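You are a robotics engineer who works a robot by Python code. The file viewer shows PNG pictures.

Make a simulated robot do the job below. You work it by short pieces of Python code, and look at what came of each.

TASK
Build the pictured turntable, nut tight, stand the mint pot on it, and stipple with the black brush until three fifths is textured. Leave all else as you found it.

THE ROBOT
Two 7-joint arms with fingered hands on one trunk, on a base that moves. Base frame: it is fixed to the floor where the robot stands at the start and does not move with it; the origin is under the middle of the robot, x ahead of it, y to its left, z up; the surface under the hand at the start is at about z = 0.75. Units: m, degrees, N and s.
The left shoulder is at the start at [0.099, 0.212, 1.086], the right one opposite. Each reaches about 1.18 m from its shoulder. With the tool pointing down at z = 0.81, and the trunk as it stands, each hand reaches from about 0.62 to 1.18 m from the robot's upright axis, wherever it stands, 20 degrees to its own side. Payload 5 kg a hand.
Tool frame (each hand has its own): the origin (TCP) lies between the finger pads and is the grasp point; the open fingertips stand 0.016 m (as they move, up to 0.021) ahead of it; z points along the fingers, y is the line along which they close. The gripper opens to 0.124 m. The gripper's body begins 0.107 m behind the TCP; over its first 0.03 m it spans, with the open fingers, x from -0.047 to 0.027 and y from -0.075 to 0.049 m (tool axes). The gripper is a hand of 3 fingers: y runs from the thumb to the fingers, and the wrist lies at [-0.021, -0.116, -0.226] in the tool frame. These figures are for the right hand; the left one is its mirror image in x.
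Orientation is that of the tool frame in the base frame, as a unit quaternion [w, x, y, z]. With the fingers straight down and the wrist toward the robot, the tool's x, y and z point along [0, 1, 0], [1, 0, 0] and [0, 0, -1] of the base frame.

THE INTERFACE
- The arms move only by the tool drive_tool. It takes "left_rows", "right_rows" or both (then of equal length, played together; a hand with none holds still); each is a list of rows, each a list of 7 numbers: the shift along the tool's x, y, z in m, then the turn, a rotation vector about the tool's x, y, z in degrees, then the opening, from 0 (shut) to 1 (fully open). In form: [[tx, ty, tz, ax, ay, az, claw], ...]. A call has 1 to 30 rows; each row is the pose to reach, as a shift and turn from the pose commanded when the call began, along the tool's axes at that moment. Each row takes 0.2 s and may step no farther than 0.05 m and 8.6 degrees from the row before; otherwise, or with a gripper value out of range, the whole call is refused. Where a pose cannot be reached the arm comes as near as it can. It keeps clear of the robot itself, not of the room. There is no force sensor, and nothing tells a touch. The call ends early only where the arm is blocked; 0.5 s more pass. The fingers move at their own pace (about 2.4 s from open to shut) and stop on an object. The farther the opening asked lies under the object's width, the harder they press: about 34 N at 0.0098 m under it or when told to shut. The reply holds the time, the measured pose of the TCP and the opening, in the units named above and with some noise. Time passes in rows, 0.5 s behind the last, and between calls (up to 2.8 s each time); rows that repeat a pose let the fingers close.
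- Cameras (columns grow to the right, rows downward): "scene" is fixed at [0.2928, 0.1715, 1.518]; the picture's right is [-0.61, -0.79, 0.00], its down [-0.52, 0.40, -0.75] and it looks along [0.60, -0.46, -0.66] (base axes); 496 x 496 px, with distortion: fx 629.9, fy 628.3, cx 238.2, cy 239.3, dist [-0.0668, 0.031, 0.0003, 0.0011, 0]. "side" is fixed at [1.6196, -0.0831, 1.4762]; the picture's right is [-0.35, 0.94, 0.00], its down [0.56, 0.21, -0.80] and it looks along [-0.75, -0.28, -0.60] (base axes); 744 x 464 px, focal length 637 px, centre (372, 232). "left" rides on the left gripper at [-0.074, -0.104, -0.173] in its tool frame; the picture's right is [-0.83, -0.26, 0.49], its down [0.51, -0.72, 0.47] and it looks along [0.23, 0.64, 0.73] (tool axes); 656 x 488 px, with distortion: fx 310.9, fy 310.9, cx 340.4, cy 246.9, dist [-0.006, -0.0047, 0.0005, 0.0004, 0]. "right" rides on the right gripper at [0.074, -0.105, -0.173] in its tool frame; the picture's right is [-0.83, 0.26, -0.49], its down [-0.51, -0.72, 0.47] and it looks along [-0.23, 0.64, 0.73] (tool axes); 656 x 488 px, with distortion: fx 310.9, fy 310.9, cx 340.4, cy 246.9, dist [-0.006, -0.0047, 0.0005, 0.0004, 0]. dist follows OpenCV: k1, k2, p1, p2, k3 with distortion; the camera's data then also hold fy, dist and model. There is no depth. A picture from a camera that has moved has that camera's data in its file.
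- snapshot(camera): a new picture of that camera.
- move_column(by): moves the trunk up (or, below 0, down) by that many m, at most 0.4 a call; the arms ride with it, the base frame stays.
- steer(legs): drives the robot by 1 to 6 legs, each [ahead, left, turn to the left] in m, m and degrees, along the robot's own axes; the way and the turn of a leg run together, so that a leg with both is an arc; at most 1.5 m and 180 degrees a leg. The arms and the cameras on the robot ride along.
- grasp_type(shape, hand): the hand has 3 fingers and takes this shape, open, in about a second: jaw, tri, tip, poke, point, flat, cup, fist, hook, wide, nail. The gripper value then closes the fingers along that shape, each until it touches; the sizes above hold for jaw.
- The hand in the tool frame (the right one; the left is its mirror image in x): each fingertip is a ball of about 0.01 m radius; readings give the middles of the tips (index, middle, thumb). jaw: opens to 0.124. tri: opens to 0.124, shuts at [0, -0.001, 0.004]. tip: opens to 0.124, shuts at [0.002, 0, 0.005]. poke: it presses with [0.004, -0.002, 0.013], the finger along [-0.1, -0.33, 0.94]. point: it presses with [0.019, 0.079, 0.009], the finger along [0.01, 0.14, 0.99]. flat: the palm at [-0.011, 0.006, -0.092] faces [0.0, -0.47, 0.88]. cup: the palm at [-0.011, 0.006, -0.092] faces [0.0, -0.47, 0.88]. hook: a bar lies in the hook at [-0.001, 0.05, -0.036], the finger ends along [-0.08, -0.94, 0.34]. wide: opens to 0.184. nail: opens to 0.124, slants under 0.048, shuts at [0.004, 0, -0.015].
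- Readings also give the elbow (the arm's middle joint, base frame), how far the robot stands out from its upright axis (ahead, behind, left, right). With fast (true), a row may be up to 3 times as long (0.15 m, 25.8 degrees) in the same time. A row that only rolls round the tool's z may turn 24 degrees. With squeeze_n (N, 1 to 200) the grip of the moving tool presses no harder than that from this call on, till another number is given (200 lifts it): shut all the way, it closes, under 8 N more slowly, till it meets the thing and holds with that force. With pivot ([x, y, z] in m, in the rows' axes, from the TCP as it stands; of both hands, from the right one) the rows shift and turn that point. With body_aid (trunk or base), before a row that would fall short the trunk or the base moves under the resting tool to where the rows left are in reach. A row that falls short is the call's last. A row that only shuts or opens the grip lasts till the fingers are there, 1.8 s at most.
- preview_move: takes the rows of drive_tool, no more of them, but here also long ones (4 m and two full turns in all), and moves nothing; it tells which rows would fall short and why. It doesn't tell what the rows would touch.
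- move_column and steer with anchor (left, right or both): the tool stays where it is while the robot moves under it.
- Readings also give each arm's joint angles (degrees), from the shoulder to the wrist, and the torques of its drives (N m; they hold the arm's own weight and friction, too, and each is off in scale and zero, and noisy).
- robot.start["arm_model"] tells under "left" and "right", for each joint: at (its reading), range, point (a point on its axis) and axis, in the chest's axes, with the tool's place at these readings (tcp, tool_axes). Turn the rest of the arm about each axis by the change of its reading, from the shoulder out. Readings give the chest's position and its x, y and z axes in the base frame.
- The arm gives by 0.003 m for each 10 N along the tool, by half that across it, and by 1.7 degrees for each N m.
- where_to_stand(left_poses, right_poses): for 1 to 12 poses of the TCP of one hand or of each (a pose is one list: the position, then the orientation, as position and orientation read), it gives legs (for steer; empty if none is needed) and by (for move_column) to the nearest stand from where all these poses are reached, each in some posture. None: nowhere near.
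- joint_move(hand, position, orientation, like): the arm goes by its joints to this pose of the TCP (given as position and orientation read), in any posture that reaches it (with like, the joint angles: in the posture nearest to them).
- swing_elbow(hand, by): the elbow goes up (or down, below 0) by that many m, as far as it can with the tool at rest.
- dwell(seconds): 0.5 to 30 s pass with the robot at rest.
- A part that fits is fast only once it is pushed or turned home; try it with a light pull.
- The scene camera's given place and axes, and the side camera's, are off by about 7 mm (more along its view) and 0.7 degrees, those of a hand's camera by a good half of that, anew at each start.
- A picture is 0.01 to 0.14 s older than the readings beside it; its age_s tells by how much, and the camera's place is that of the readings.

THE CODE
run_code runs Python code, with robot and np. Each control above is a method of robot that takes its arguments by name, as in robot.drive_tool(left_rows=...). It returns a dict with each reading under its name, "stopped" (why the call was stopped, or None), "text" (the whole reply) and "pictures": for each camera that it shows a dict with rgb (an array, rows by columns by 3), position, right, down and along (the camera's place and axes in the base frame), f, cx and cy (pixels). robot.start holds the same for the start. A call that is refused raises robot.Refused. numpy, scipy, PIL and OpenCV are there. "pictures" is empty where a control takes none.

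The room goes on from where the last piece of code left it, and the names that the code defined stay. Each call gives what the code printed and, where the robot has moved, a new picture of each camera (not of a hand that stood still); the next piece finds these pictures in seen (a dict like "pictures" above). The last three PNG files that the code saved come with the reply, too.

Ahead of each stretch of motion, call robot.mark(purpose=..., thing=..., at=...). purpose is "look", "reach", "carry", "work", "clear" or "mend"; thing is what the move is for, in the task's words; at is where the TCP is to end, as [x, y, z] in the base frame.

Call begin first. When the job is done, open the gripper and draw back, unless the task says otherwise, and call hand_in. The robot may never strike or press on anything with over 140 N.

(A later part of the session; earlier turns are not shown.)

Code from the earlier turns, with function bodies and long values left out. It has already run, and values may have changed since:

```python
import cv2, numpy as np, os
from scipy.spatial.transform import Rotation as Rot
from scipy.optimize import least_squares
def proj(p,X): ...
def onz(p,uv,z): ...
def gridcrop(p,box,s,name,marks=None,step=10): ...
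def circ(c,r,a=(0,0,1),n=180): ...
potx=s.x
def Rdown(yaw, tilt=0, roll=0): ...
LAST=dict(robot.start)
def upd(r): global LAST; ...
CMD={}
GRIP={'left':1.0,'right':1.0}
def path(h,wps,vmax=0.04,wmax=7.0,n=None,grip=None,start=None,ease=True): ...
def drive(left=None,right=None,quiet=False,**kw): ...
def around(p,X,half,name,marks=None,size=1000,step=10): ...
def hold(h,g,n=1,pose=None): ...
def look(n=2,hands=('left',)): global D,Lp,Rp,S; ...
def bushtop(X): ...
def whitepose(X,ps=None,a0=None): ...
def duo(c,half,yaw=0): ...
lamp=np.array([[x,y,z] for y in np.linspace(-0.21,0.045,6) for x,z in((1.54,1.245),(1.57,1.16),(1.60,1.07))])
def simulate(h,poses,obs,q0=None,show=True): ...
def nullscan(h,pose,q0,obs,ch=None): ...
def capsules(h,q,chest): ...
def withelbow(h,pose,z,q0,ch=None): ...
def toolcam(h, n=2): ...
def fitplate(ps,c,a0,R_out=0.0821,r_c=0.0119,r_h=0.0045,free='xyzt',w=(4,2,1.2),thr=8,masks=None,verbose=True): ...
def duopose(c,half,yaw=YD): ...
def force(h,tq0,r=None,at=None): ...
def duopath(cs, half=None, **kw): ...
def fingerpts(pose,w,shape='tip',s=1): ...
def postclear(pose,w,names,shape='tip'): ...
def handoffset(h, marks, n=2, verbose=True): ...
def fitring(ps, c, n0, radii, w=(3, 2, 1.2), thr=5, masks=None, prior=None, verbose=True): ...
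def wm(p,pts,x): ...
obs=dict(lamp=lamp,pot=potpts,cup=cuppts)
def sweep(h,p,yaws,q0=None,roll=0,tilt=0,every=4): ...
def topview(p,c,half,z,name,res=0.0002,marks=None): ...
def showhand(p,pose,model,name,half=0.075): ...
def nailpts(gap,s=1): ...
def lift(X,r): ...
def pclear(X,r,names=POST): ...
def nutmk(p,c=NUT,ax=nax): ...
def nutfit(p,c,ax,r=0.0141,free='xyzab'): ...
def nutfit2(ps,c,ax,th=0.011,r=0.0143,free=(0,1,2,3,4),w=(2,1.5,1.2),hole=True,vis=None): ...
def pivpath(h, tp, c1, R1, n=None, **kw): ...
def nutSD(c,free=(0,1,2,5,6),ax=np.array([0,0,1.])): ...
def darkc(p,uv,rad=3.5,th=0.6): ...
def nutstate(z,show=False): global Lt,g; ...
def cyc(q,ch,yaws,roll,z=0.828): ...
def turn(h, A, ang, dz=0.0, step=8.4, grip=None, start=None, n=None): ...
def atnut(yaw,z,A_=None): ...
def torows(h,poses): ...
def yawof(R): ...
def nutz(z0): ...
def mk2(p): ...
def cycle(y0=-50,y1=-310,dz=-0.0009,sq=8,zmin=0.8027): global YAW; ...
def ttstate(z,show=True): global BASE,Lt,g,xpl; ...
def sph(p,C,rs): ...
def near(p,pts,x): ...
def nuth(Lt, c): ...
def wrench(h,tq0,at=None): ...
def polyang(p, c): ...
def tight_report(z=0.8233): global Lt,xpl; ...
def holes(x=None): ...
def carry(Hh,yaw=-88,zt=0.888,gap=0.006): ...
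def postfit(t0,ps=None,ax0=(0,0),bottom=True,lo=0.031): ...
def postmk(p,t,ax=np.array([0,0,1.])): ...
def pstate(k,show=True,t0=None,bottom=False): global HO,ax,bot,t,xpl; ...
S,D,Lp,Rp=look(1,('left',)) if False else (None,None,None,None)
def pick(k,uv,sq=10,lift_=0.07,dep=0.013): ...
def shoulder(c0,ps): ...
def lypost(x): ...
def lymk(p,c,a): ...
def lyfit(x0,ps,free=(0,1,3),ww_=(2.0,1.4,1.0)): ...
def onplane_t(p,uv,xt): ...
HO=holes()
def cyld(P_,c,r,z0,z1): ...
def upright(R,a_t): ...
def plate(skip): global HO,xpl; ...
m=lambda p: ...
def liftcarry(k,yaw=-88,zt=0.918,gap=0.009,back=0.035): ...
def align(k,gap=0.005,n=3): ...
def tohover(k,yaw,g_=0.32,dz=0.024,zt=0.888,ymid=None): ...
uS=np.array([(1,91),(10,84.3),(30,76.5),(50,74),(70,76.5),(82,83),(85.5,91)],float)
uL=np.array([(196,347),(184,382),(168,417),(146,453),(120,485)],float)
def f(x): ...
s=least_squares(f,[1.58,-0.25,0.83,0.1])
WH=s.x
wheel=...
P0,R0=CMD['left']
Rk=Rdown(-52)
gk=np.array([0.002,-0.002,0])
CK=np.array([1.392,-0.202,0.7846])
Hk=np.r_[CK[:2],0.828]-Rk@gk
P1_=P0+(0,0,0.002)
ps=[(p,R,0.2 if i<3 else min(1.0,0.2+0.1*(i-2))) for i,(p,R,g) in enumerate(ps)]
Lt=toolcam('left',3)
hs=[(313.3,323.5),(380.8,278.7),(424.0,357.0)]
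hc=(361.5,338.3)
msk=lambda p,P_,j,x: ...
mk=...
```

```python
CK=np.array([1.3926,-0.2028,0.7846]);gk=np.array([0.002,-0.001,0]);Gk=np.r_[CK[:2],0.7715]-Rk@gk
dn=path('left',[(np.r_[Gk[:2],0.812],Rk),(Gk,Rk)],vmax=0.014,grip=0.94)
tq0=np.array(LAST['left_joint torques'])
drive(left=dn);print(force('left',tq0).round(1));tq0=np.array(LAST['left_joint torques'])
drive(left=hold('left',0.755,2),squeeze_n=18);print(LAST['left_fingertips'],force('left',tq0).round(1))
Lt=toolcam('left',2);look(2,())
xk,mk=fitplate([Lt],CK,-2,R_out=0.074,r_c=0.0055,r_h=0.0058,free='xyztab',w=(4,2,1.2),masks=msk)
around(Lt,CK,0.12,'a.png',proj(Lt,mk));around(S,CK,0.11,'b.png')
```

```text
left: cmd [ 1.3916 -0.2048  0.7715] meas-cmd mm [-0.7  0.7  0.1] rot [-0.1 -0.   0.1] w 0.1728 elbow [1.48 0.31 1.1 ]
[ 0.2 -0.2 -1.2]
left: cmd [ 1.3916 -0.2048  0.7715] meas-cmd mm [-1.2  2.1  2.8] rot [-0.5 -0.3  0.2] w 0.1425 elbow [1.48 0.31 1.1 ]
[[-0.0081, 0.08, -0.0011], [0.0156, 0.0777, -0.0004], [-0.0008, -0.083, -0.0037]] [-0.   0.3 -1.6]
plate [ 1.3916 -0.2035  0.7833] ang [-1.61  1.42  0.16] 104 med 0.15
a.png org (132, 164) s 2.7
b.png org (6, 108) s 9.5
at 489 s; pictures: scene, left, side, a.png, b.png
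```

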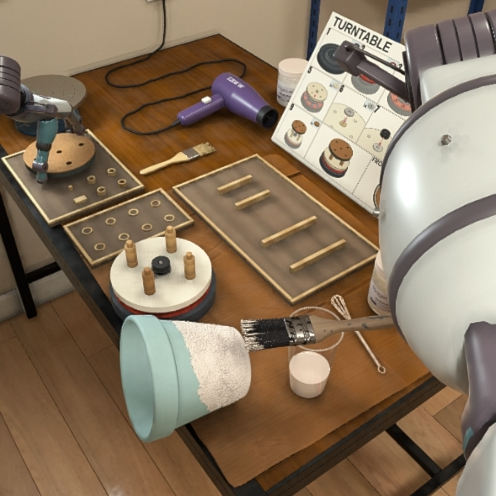

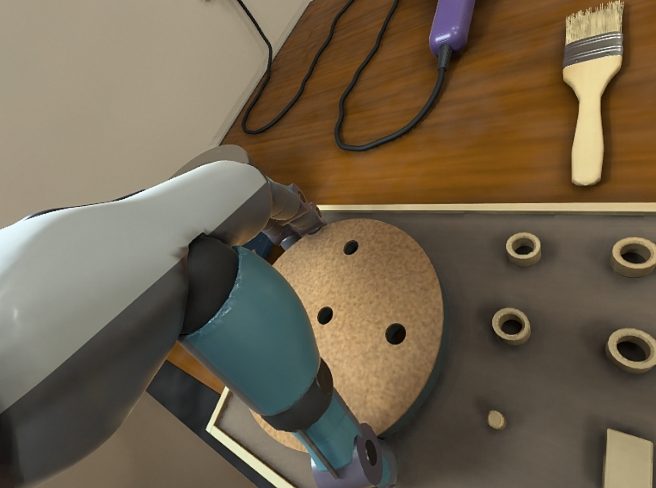

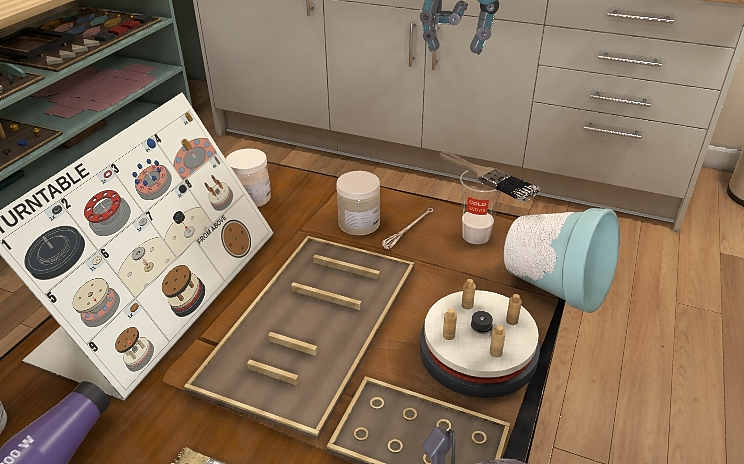

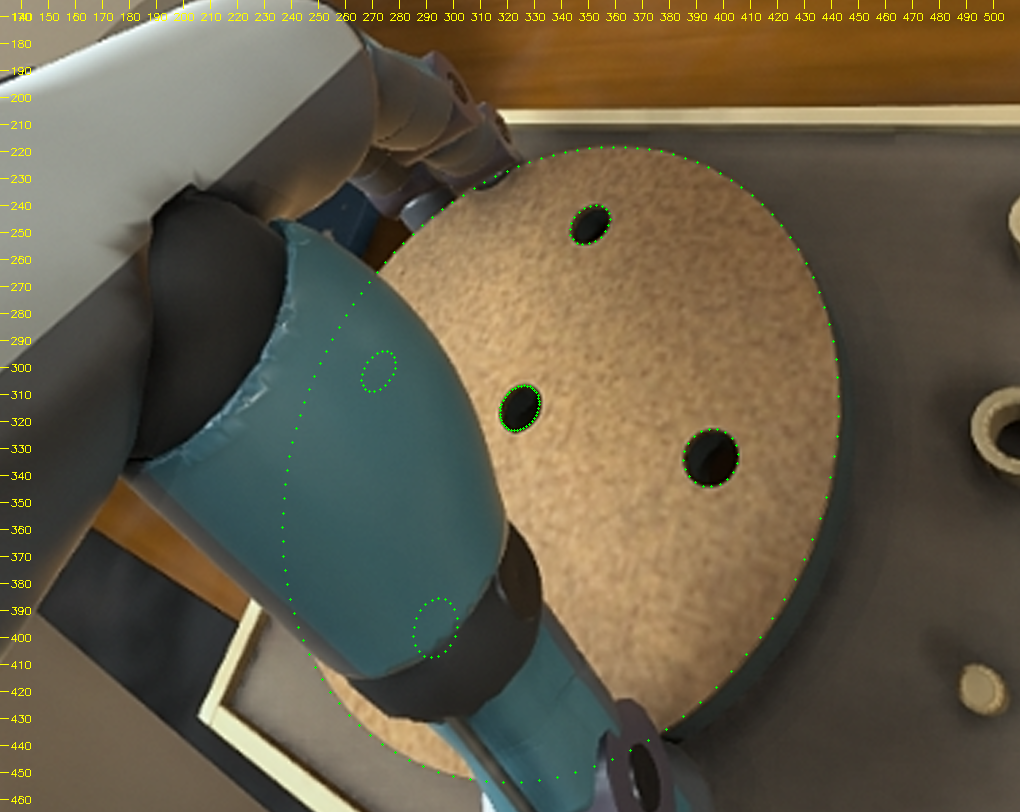

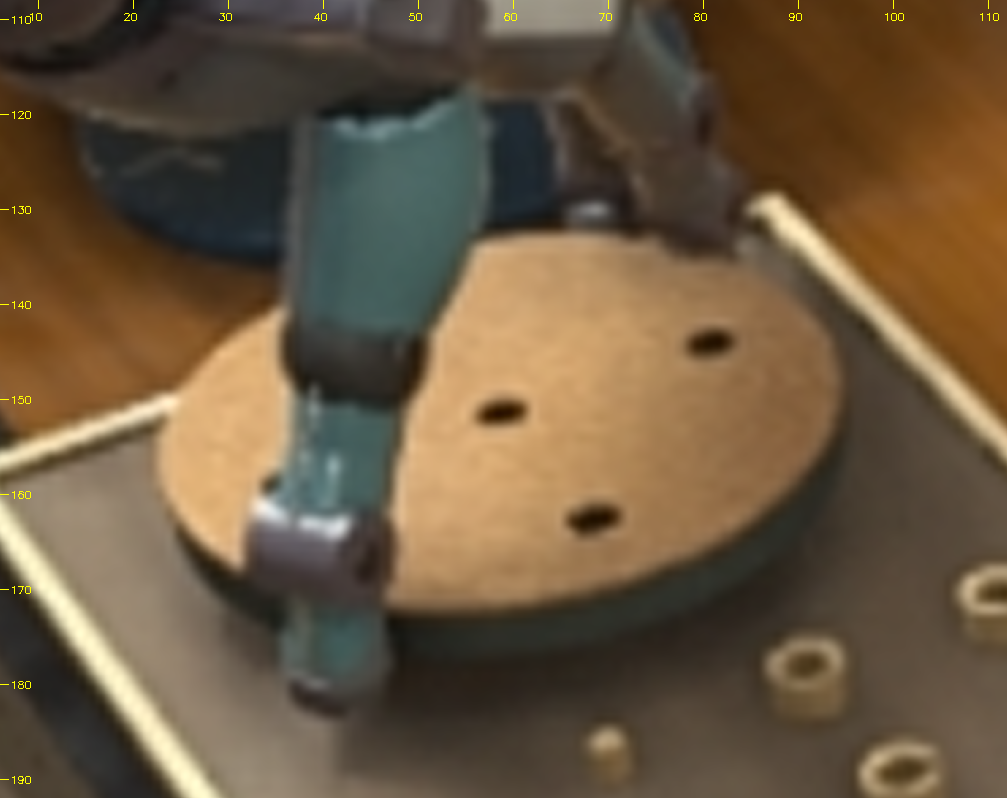

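```python
robot.mark(purpose="carry",thing="cork plate",at=[0.9425,-0.175,0.846])
drive(left=[(Gk+(0,0,z),Rk,0.755) for z in (0.003,0.008,0.016,0.026)]);print(LAST['left_fingertips'],force('left',tq0).round(1))
Lt=toolcam('left',2)
xk,mk=fitplate([Lt],xk[:3]+(0,0,0.026),-2,R_out=0.074,r_c=0.0055,r_h=0.0058,free='xyztab',w=(4,2,1.2),masks=msk)
around(Lt,xk[:3],0.12,'a.png',proj(Lt,mk))
P0,R0=CMD['left'];ck_t=R0.T@(xk[:3]-P0);Rk_t=R0.T@Rot.from_rotvec([xk[4],xk[5],0]).as_matrix()@Rot.from_euler('z',xk[3]).as_matrix();print(ck_t)
look(4,())
TOPS=[]
for k in range(4):
    t,ax,bot,info=postfit(HO[k]+(0,0,0.0485),bottom=False,lo=0.012);TOPS.append(t);print(k,t.round(4),np.degrees(ax[:2]).round(1),info)
TOPS=np.array(TOPS);cT=TOPS.mean(0);print(cT,np.degrees(np.arctan2(*(TOPS-cT)[:,1::-1].T)).round(1),np.linalg.norm(TOPS-cT,axis=1).round(4))
around(D,cT-(0,0,0.03),0.1,'b.png',np.vstack([postmk(D,t) for t in TOPS]))
```

```text
left: cmd [ 1.3916 -0.2048  0.7975] meas-cmd mm [-0.5  1.2  0.5] rot [-0.2 -0.1  0.1] w 0.1425 elbow [1.49 0.31 1.11]
[[-0.0098, 0.0796, -0.0015], [0.0147, 0.0782, 0.002], [0.0, -0.0837, -0.0045]] [-1.   1.1  3.2]
plate [ 1.3914 -0.2031  0.8088] ang [-2.01  1.88  0.54] 101 med 0.15
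a.png org (136, 165) s 2.7
[ 0.0008 -0.0015 -0.0113]
0 [ 0.9834 -0.1449  0.8533] [ 0.7 -0.2] (140, 0.14)
1 [ 0.9125 -0.1354  0.8538] [-0.3  0.2] (139, 0.21)
2 [ 0.903  -0.2057  0.8537] [-0.4 -0.5] (144, 0.16)
3 [ 0.9741 -0.2157  0.8534] [-0.  -0.6] (143, 0.18)
[ 0.9432 -0.1754  0.8535] [  37.3  127.6 -143.   -52.6] [0.0505 0.0505 0.0504 0.0507]
b.png org (412, 262) s 7.2
at 491 s; pictures: scene, left, side, a.png, b.png
```

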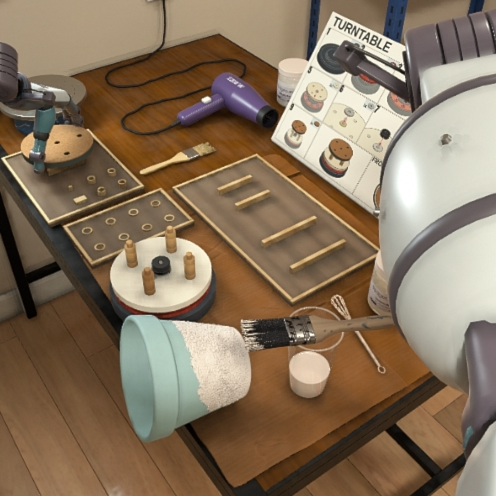

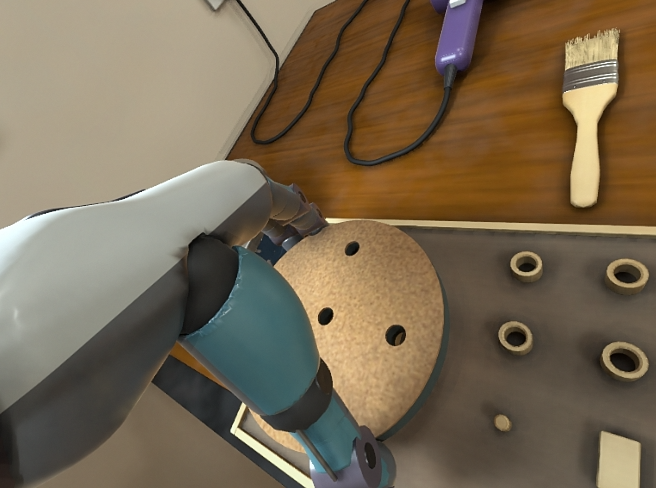

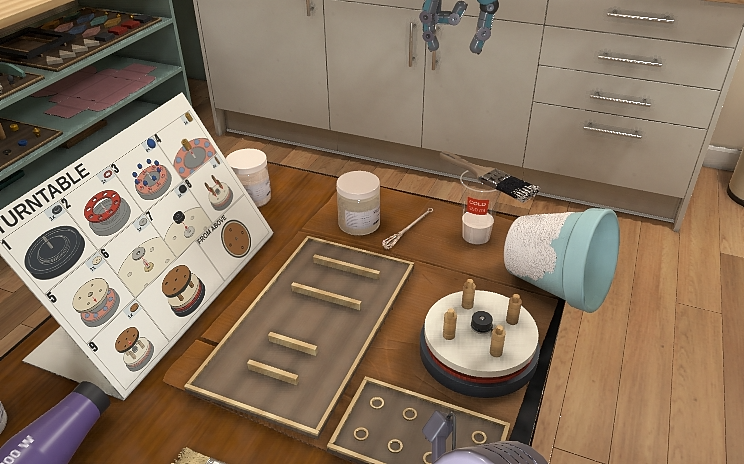

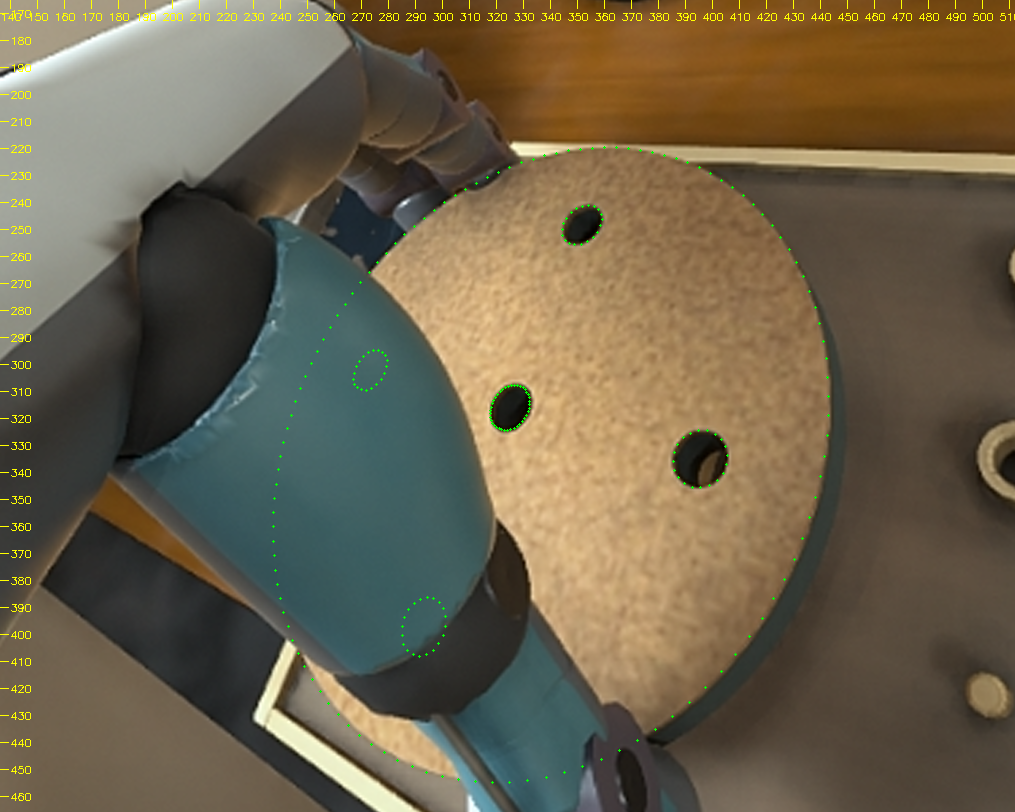

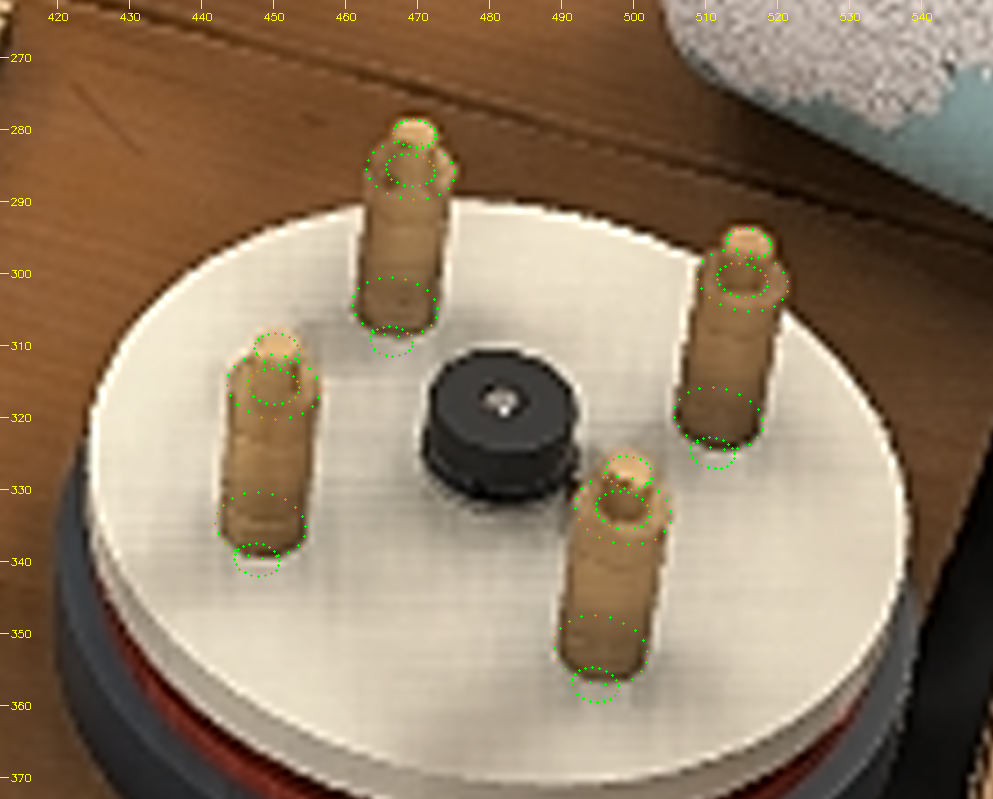

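```python
def corkpose(c,ang):
    R=Rot.from_euler('z',ang,degrees=True).as_matrix()@Rk_t.T;return np.array(c)-R@ck_t,R
T,RT=corkpose((cT[0],cT[1],0.8755),-52.7);print(T,yawof(RT))
P0,R0=CMD['left']
ps=path('left',[(P0+(-0.012,0,0.03),R0),((1.25,-0.195,0.872),Rdown(-66)),((1.03,-0.18,0.885),RT),(T+(0.004,0,0.012),RT),(T,RT)],vmax=0.03,wmax=5)
simulate('left',ps,dict(obs,wheel=wheel));print(len(ps))
drive(left=ps);print(LAST['left_fingertips'])
def corkstate(show=True,c0=None,a0=None):
    global xk,Lt
    look(4,());P0,R0=CMD['left'];c=P0+R0@ck_t if c0 is None else c0;Rm=R0@Rk_t;a=np.degrees(np.arctan2(Rm[1,0],Rm[0,0])) if a0 is None else a0
    xk,mk=fitplate([S,D],c,a,R_out=0.074,r_c=0.0055,r_h=0.0058,free='xyztab',w=(4,2.5,1.5,1.2))
    if show: around(S,c-(0,0,0.02),0.11,'a.png',proj(S,mk));around(D,c-(0,0,0.02),0.11,'b.png',proj(D,mk))
corkstate()
```

```text
[ 0.9419 -0.177   0.8642] -102.68299417668477
left q [ 54.  44. -48. 125.  26. -79.  47.] err 0.0002 elbow [1.35 0.17 0.98] xmax 1.49 {'lamp': 0.087, 'pot': 0.119, 'cup': 0.206, 'wheel': 0.066}
19
left: cmd [ 0.9419 -0.177   0.8642] meas-cmd mm [ 0.6  0.1 -0.3] rot [ 0.1 -0.1  0.2] w 0.142 elbow [1.35 0.18 0.98]
[[-0.0085, 0.0795, -0.0001], [0.0151, 0.0771, 0.0008], [0.0008, -0.0846, -0.0053]]
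plate [ 0.9443 -0.1742  0.8732] ang [-52.74  -0.37  -1.36] 308 med 0.22
a.png org (88, 190) s 7.1
b.png org (406, 239) s 6.4
at 495 s; pictures: scene, left, side, a.png, b.png
```

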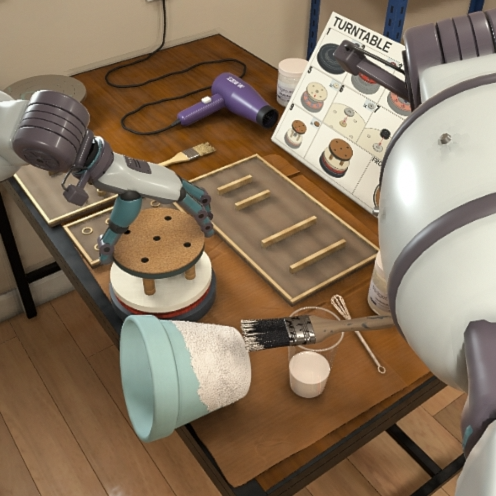

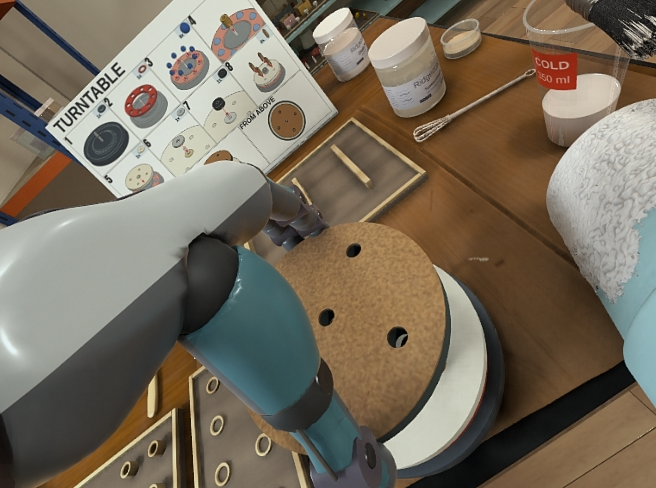

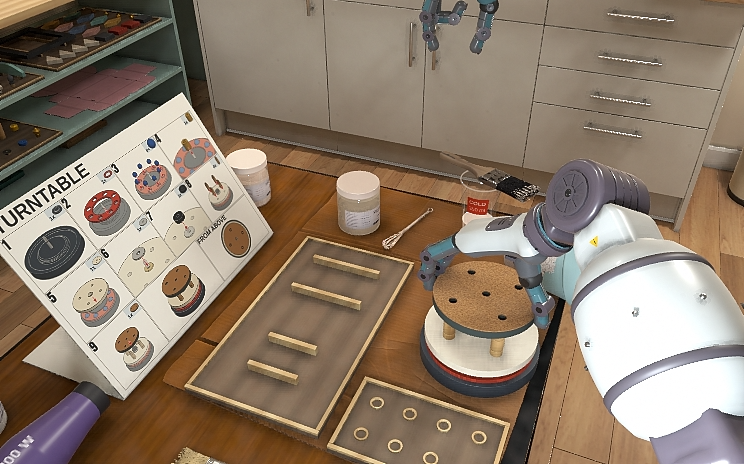

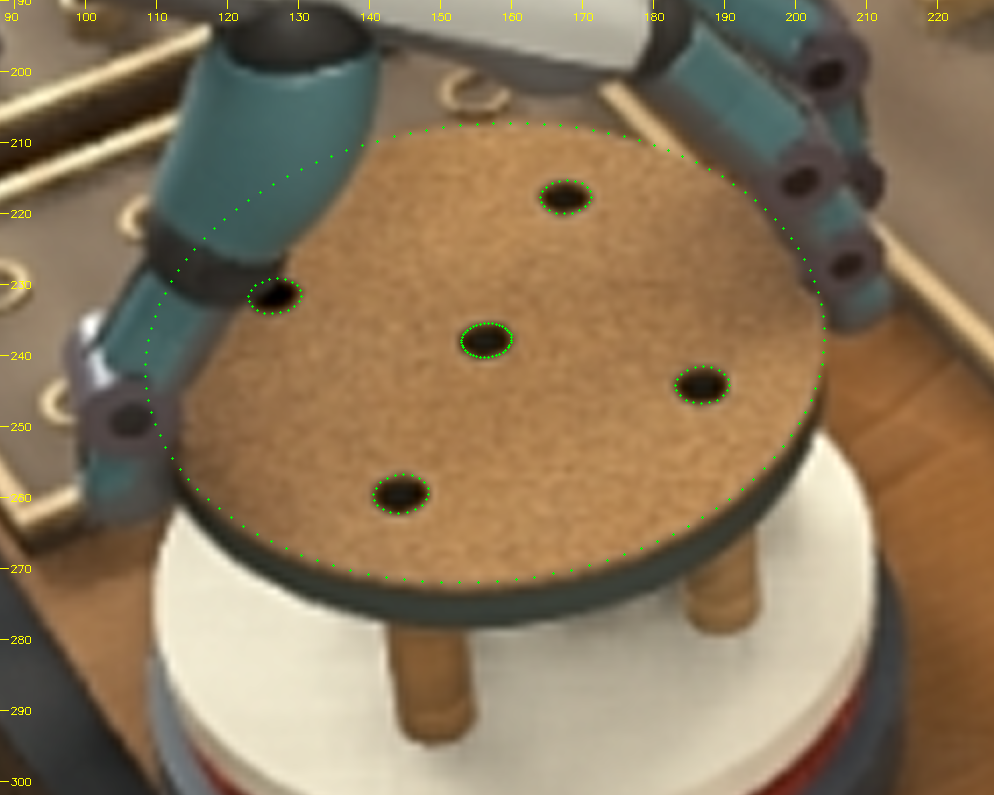

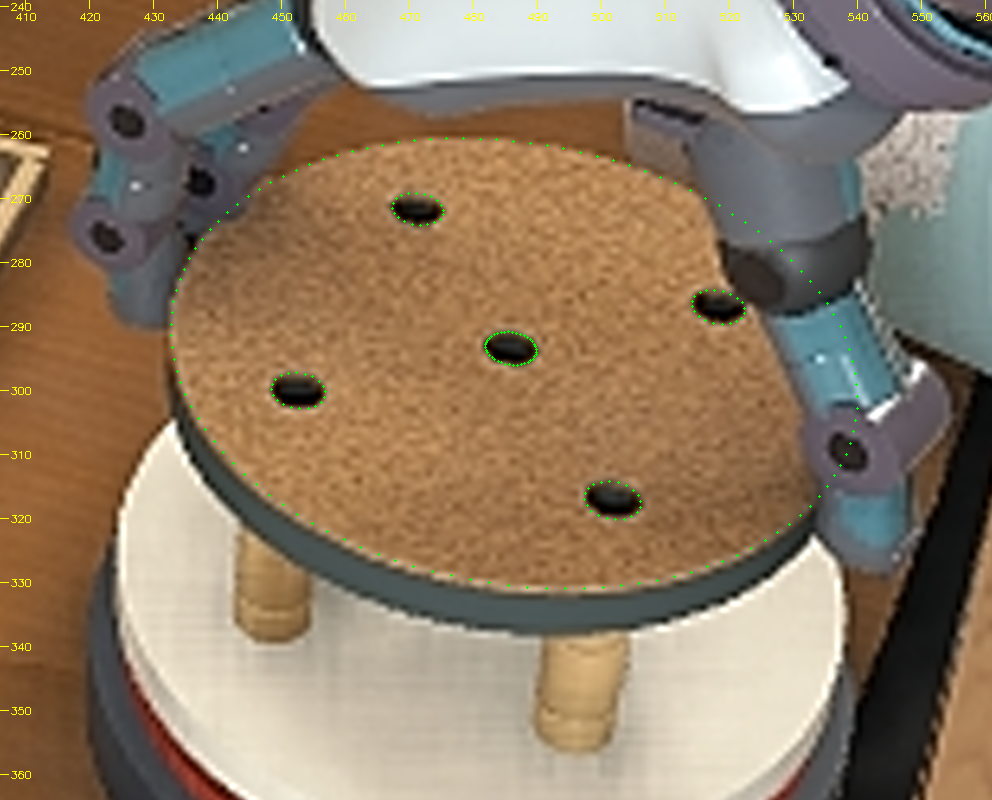

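```python
def rebase():
    global ck_t,Rk_t
    P0,R0=CMD['left'];ck_t=R0.T@(xk[:3]-P0);Rk_t=R0.T@Rot.from_rotvec([xk[4],xk[5],0]).as_matrix()@Rot.from_euler('z',xk[3]).as_matrix()
rebase();T,RT=corkpose((cT[0],cT[1],0.8697),-52.7)
drive(left=path('left',[(T,RT)],n=3));corkstate();tq0=np.array(LAST['left_joint torques'])
print((xk[:2]-cT[:2])*1e3)
```

```text
left: cmd [ 0.9406 -0.1782  0.8608] meas-cmd mm [-1.6  1.  -0.2] rot [-0.1 -0.1  0.1] w 0.1432 elbow [1.35 0.18 0.98]
plate [ 0.9419 -0.175   0.8705] ang [-52.72   0.32   0.37] 317 med 0.22
a.png org (88, 193) s 7.2
b.png org (405, 243) s 6.5
[-1.344   0.4486]
at 496 s; pictures: scene, side, a.png, b.png
```

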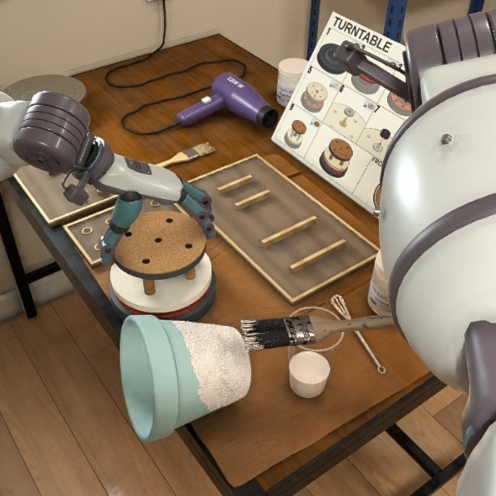

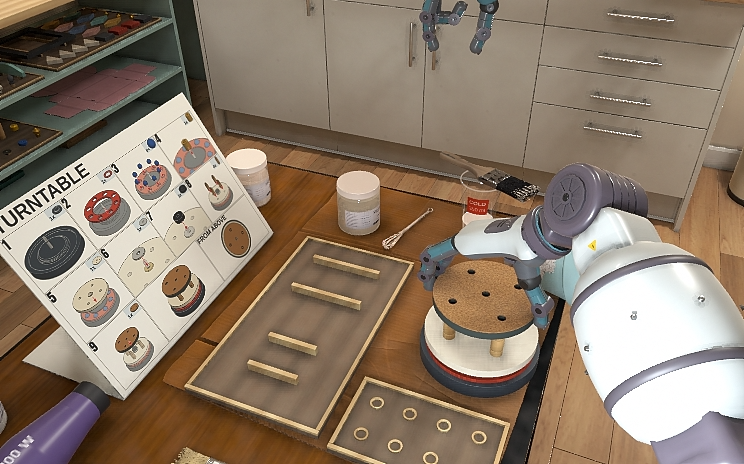

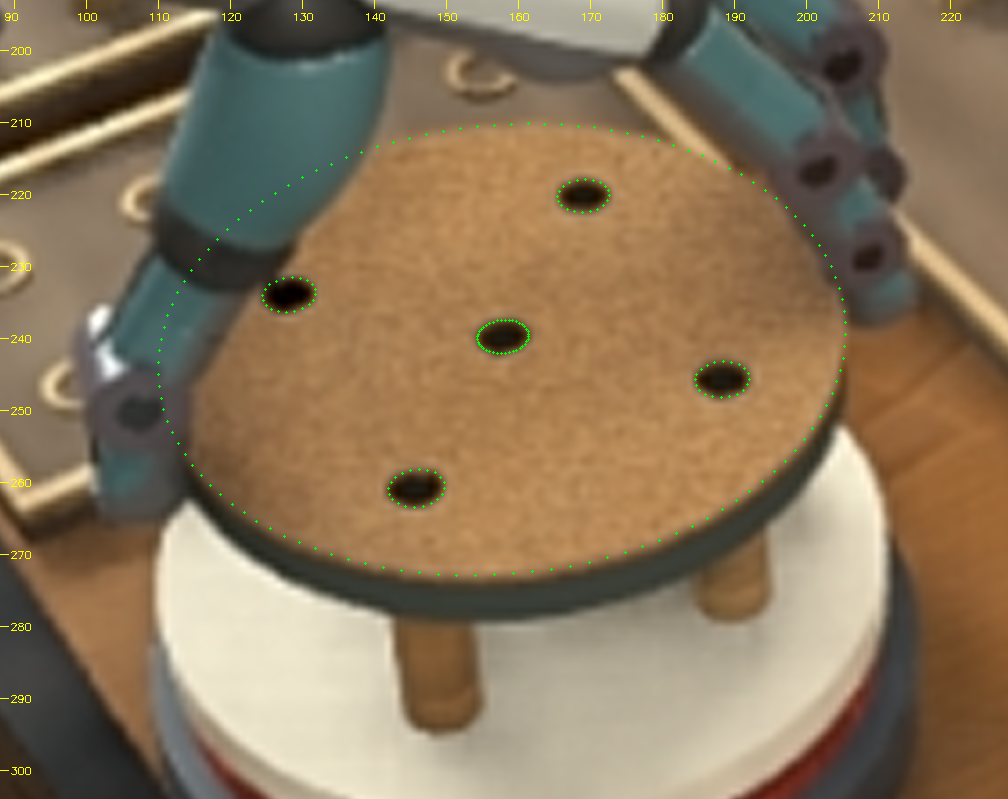

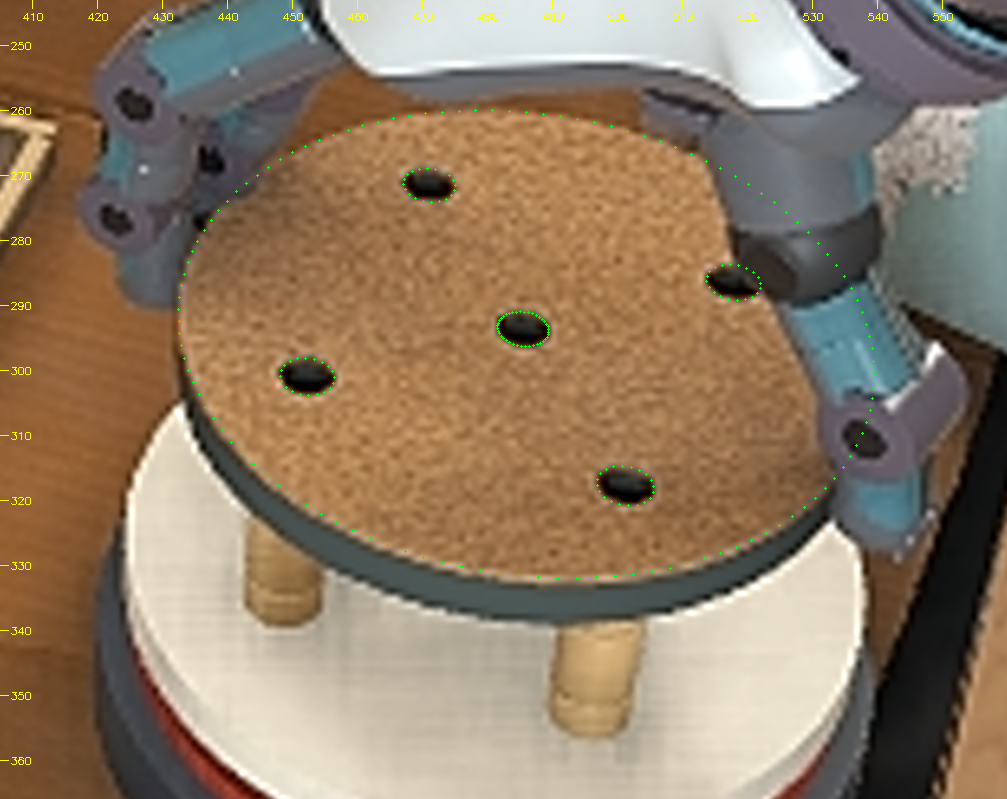

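```python
robot.mark(purpose="work",thing="cork plate",at=[0.9416,-0.1785,0.846])
P0,R0=CMD['left'];o=np.array([0.001,-0.0003,0])
drive(left=[(P0+o-(0,0,z),R0,0.755) for z in (0.001,0.003,0.005,0.007)]);F=force('left',tq0);print('F',F.round(1),LAST['left_fingertips'])
corkstate();print((xk[:2]-cT[:2])*1e3)
```

```text
left: cmd [ 0.9416 -0.1785  0.8538] meas-cmd mm [-1.   0.5 -1.1] rot [-0.1 -0.1  0. ] w 0.142 elbow [1.35 0.18 0.98]
F [-0.6  0.5  0.6] [[-0.0085, 0.0795, -0.0001], [0.0151, 0.0779, 0.0017], [-0.0002, -0.084, -0.0048]]
plate [ 0.9425 -0.1755  0.8633] ang [-52.83   0.27   0.49] 319 med 0.22
a.png org (89, 196) s 7.2
b.png org (405, 247) s 6.5
[-0.7711 -0.1384]
at 497 s; pictures: scene, left, side, a.png, b.png
```

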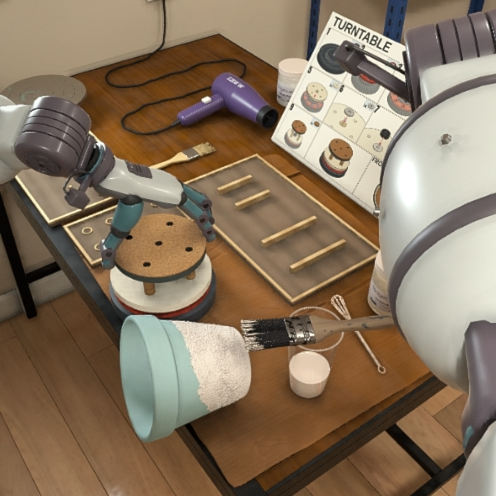

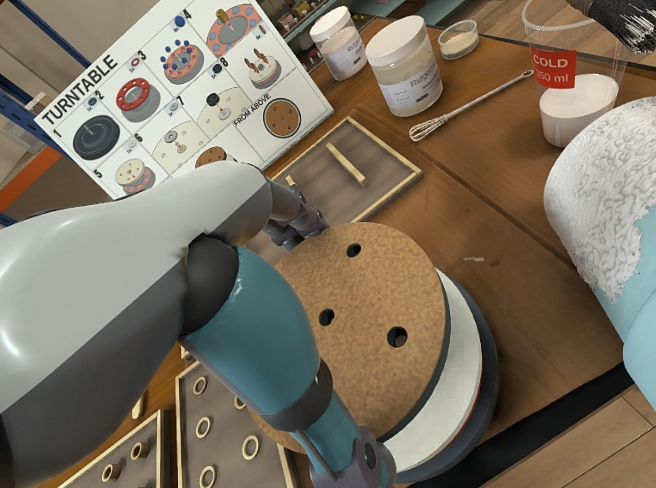

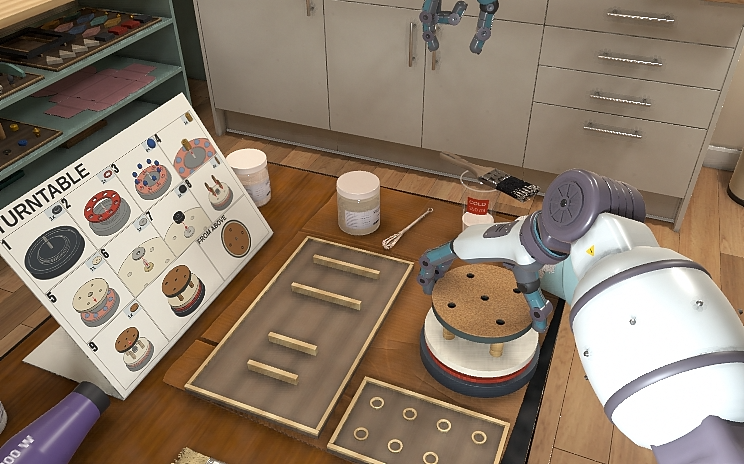

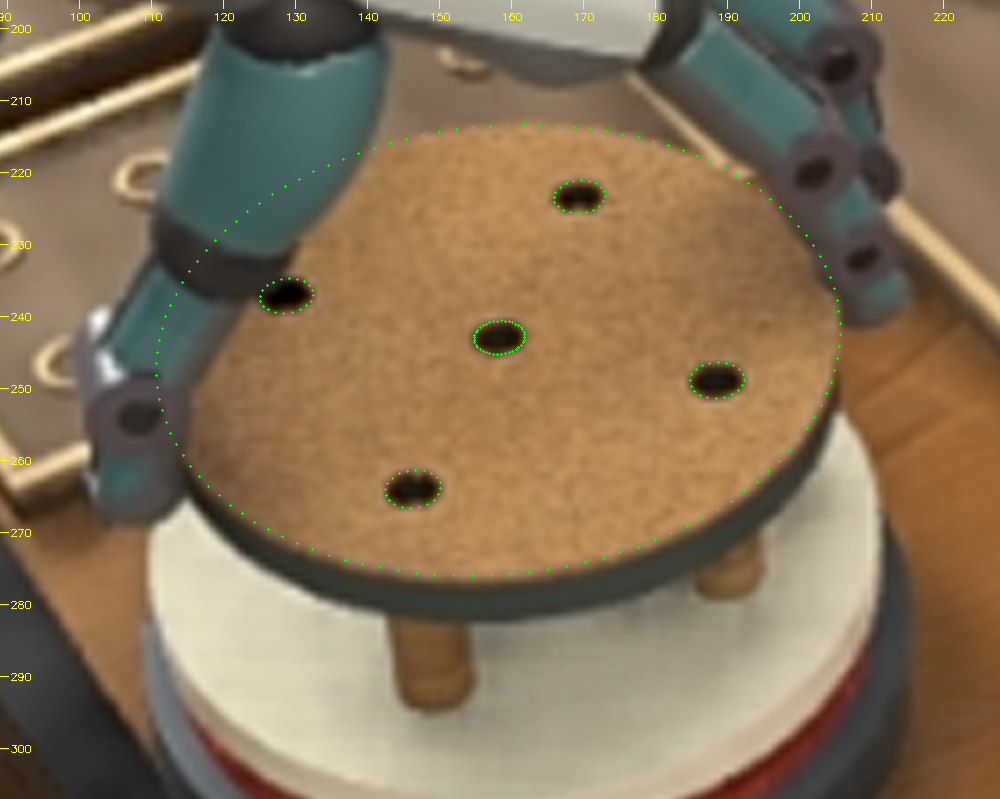

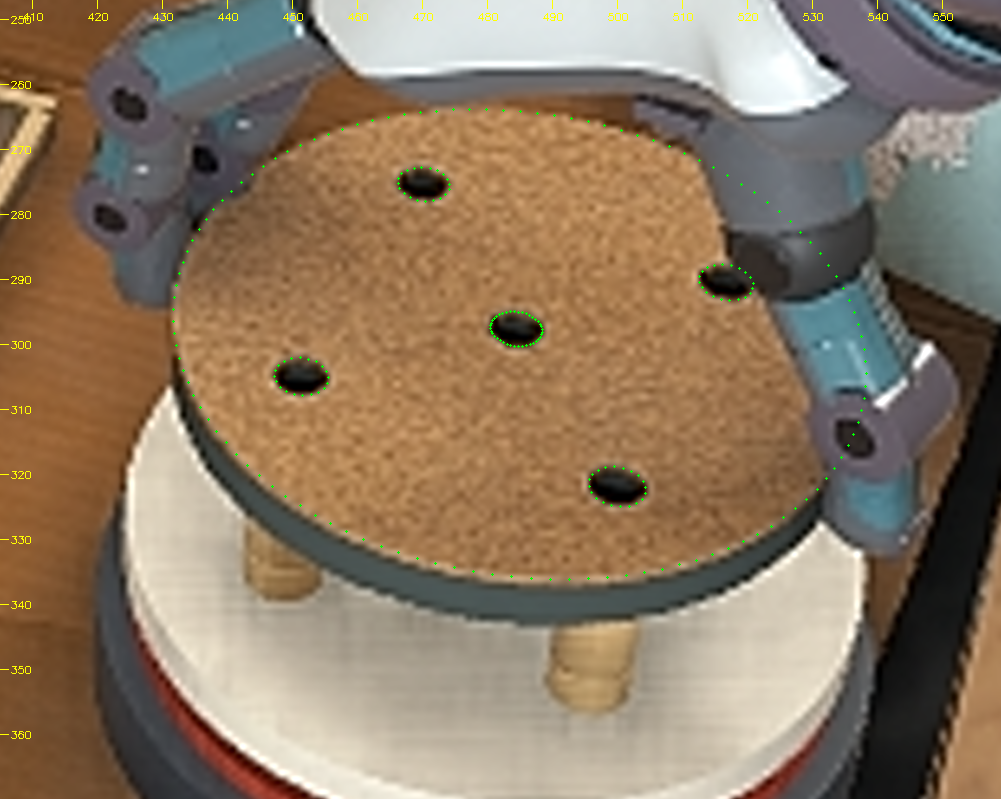

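```python
P0,R0=CMD['left'];o=np.array([0.0003,0,0])
drive(left=[(P0+o-(0,0,z),R0,0.755) for z in (0.003,0.006,0.008,0.0105)]);F=force('left',tq0);print('F',F.round(1),LAST['left_fingertips'])
corkstate(c0=xk[:3]-(0,0,0.007));print((xk[:2]-cT[:2])*1e3)
Lt=toolcam('left',3);gridcrop(Lt,(300,220,460,380),6,'c.png',None,20)
```

```text
left: cmd [ 0.9419 -0.1785  0.8433] meas-cmd mm [-2.2 -1.6  4. ] rot [-0.2 -0.1  0.1] w 0.1416 elbow [1.35 0.18 0.98]
F [-0.4  0.8 -8. ] [[-0.0085, 0.0795, -0.0001], [0.0151, 0.0779, 0.0017], [-0.0005, -0.0838, -0.0054]]
plate [ 0.9429 -0.1762  0.8584] ang [-52.59  -0.08   0.17] 307 med 0.17
a.png org (90, 200) s 7.2
b.png org (405, 250) s 6.5
[-0.3506 -0.8102]
at 499 s; pictures: scene, left, side, a.png, b.png, c.png
```

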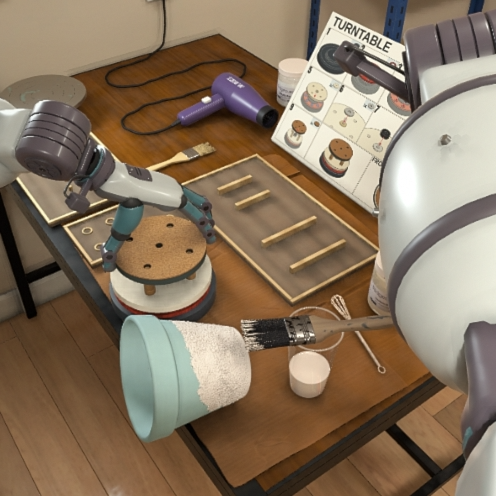

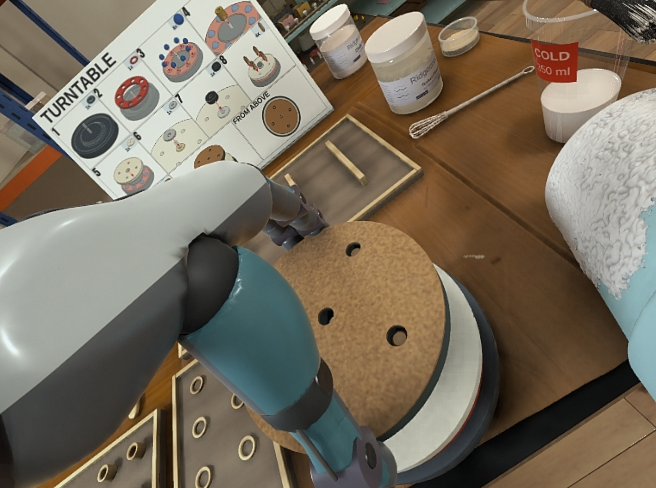

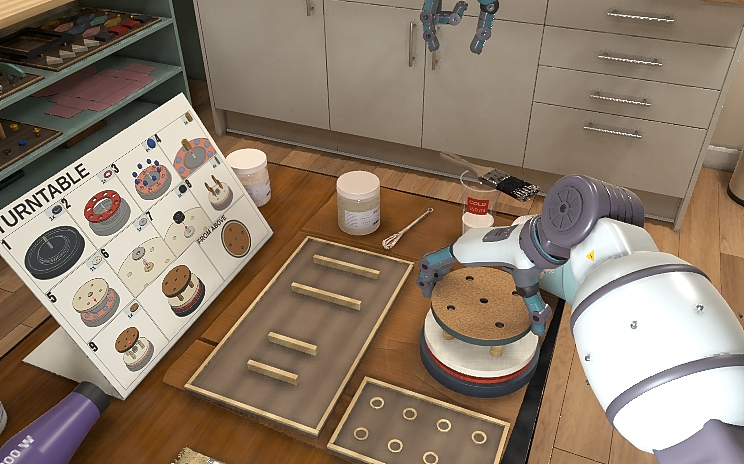

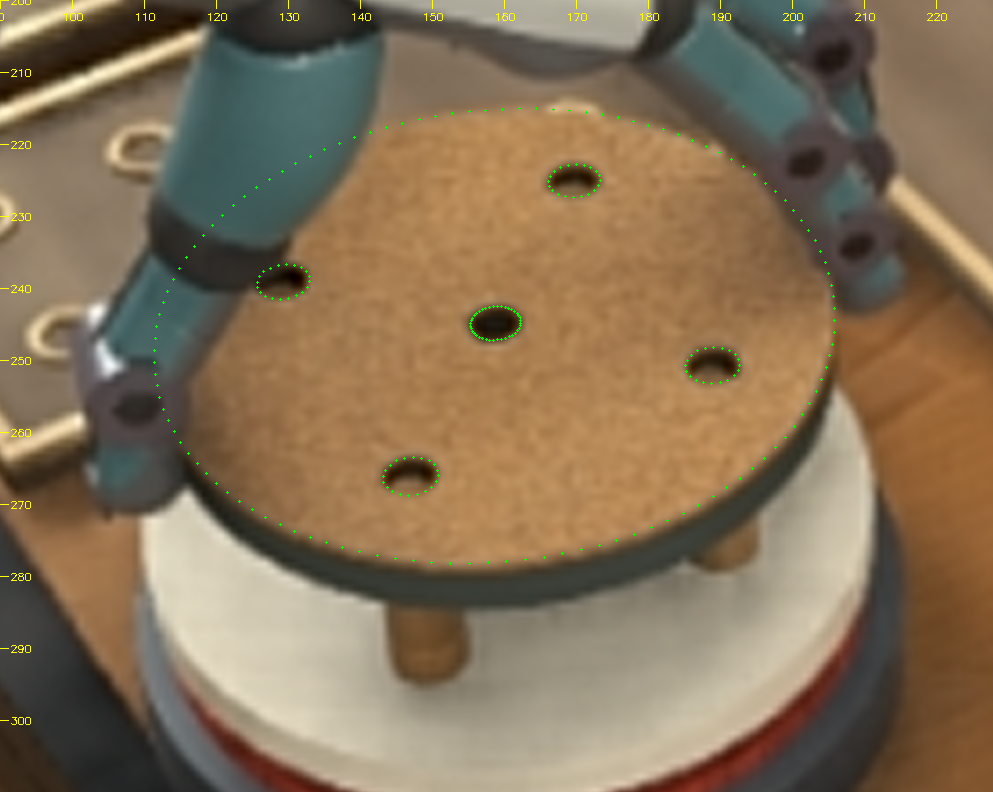

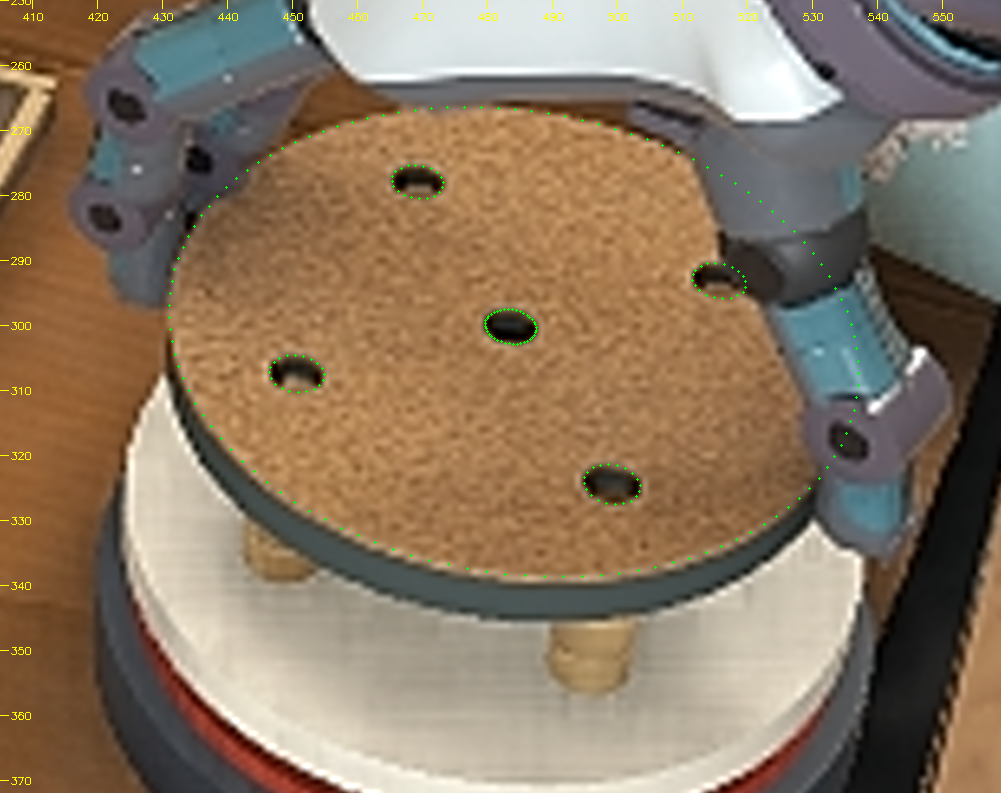

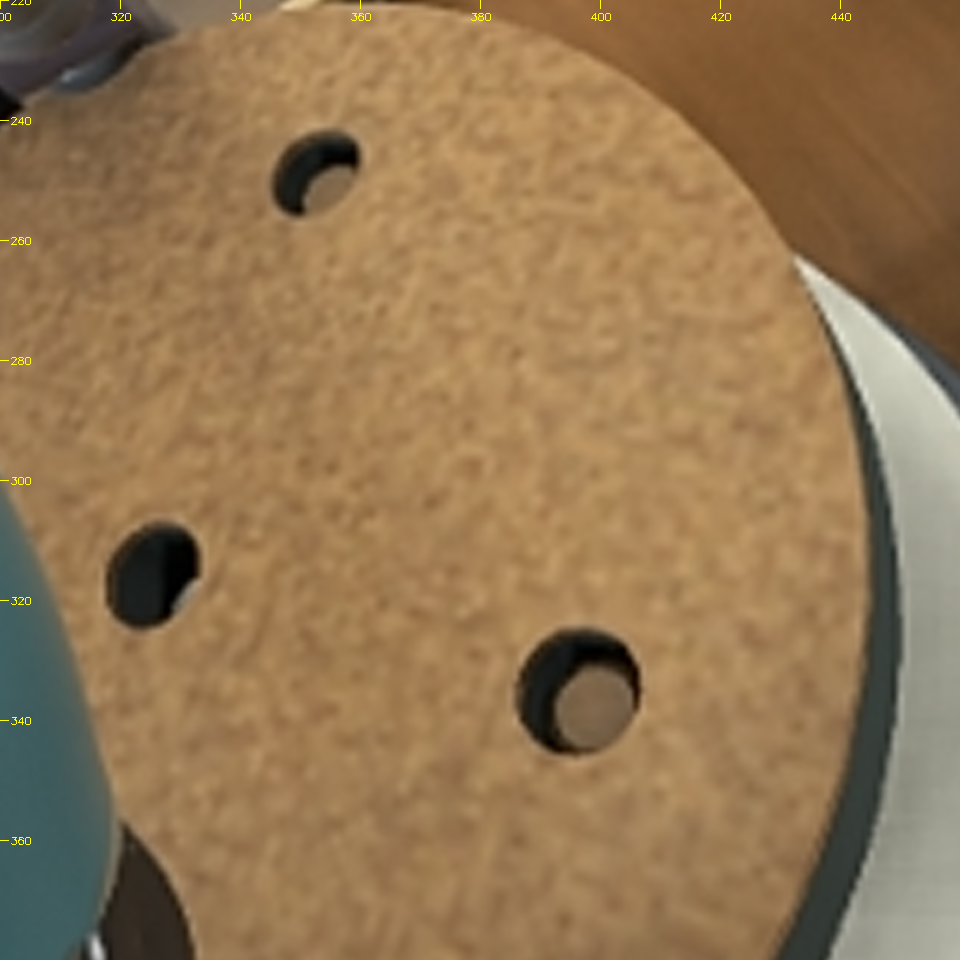

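```python
print(potx)
for p in (S,D):
    v=p['position'][:2]-xk[:2];v/=np.linalg.norm(v);e=xk[:2]+0.074*v;print(proj(p,np.array([np.r_[e,z] for z in(0.8584,0.8464,0.8435)])).round(1).tolist())
print(robot.start['arm_model']['left']['range'],robot.start['arm_model']['right']['range'])
print({k:v for k,v in LAST.items() if not k.startswith(('left','right','text','pictures'))})
```

```text
[ 0.7253 -0.1605  0.7992  1.3092  0.2306  0.1449  0.0505  0.0761  0.081   0.0831  0.0289]
[[162.2, 277.8], [162.7, 283.5], [162.9, 284.8]]
[[478.5, 337.5], [477.7, 343.8], [477.5, 345.4]]
[[-66.0, 170.0], [-23.0, 147.0], [-147.0, 147.0], [2.0, 144.0], [-164.0, 164.0], [-115.0, 115.0], [-172.0, 172.0]] [[-66.0, 170.0], [-23.0, 147.0], [-147.0, 147.0], [2.0, 144.0], [-164.0, 164.0], [-115.0, 115.0], [-172.0, 172.0]]
{'stopped': None, 't': 498.6, 'trunk travel left (down, up)': [-0.473, 0.09], 'robot x, y, heading': [0.8295, 0.4439, -90.2], 'stands out': [0.834, 0.26, 0.615, 0.687], 'chest position': [0.832, 0.4018, 1.2901], 'chest axes': [[-0.001, -0.92, -0.3919], [1.0, -0.0012, 0.0001], [-0.0005, -0.3919, 0.92]]}
at 499 s; pictures: none, as the robot has not moved
```

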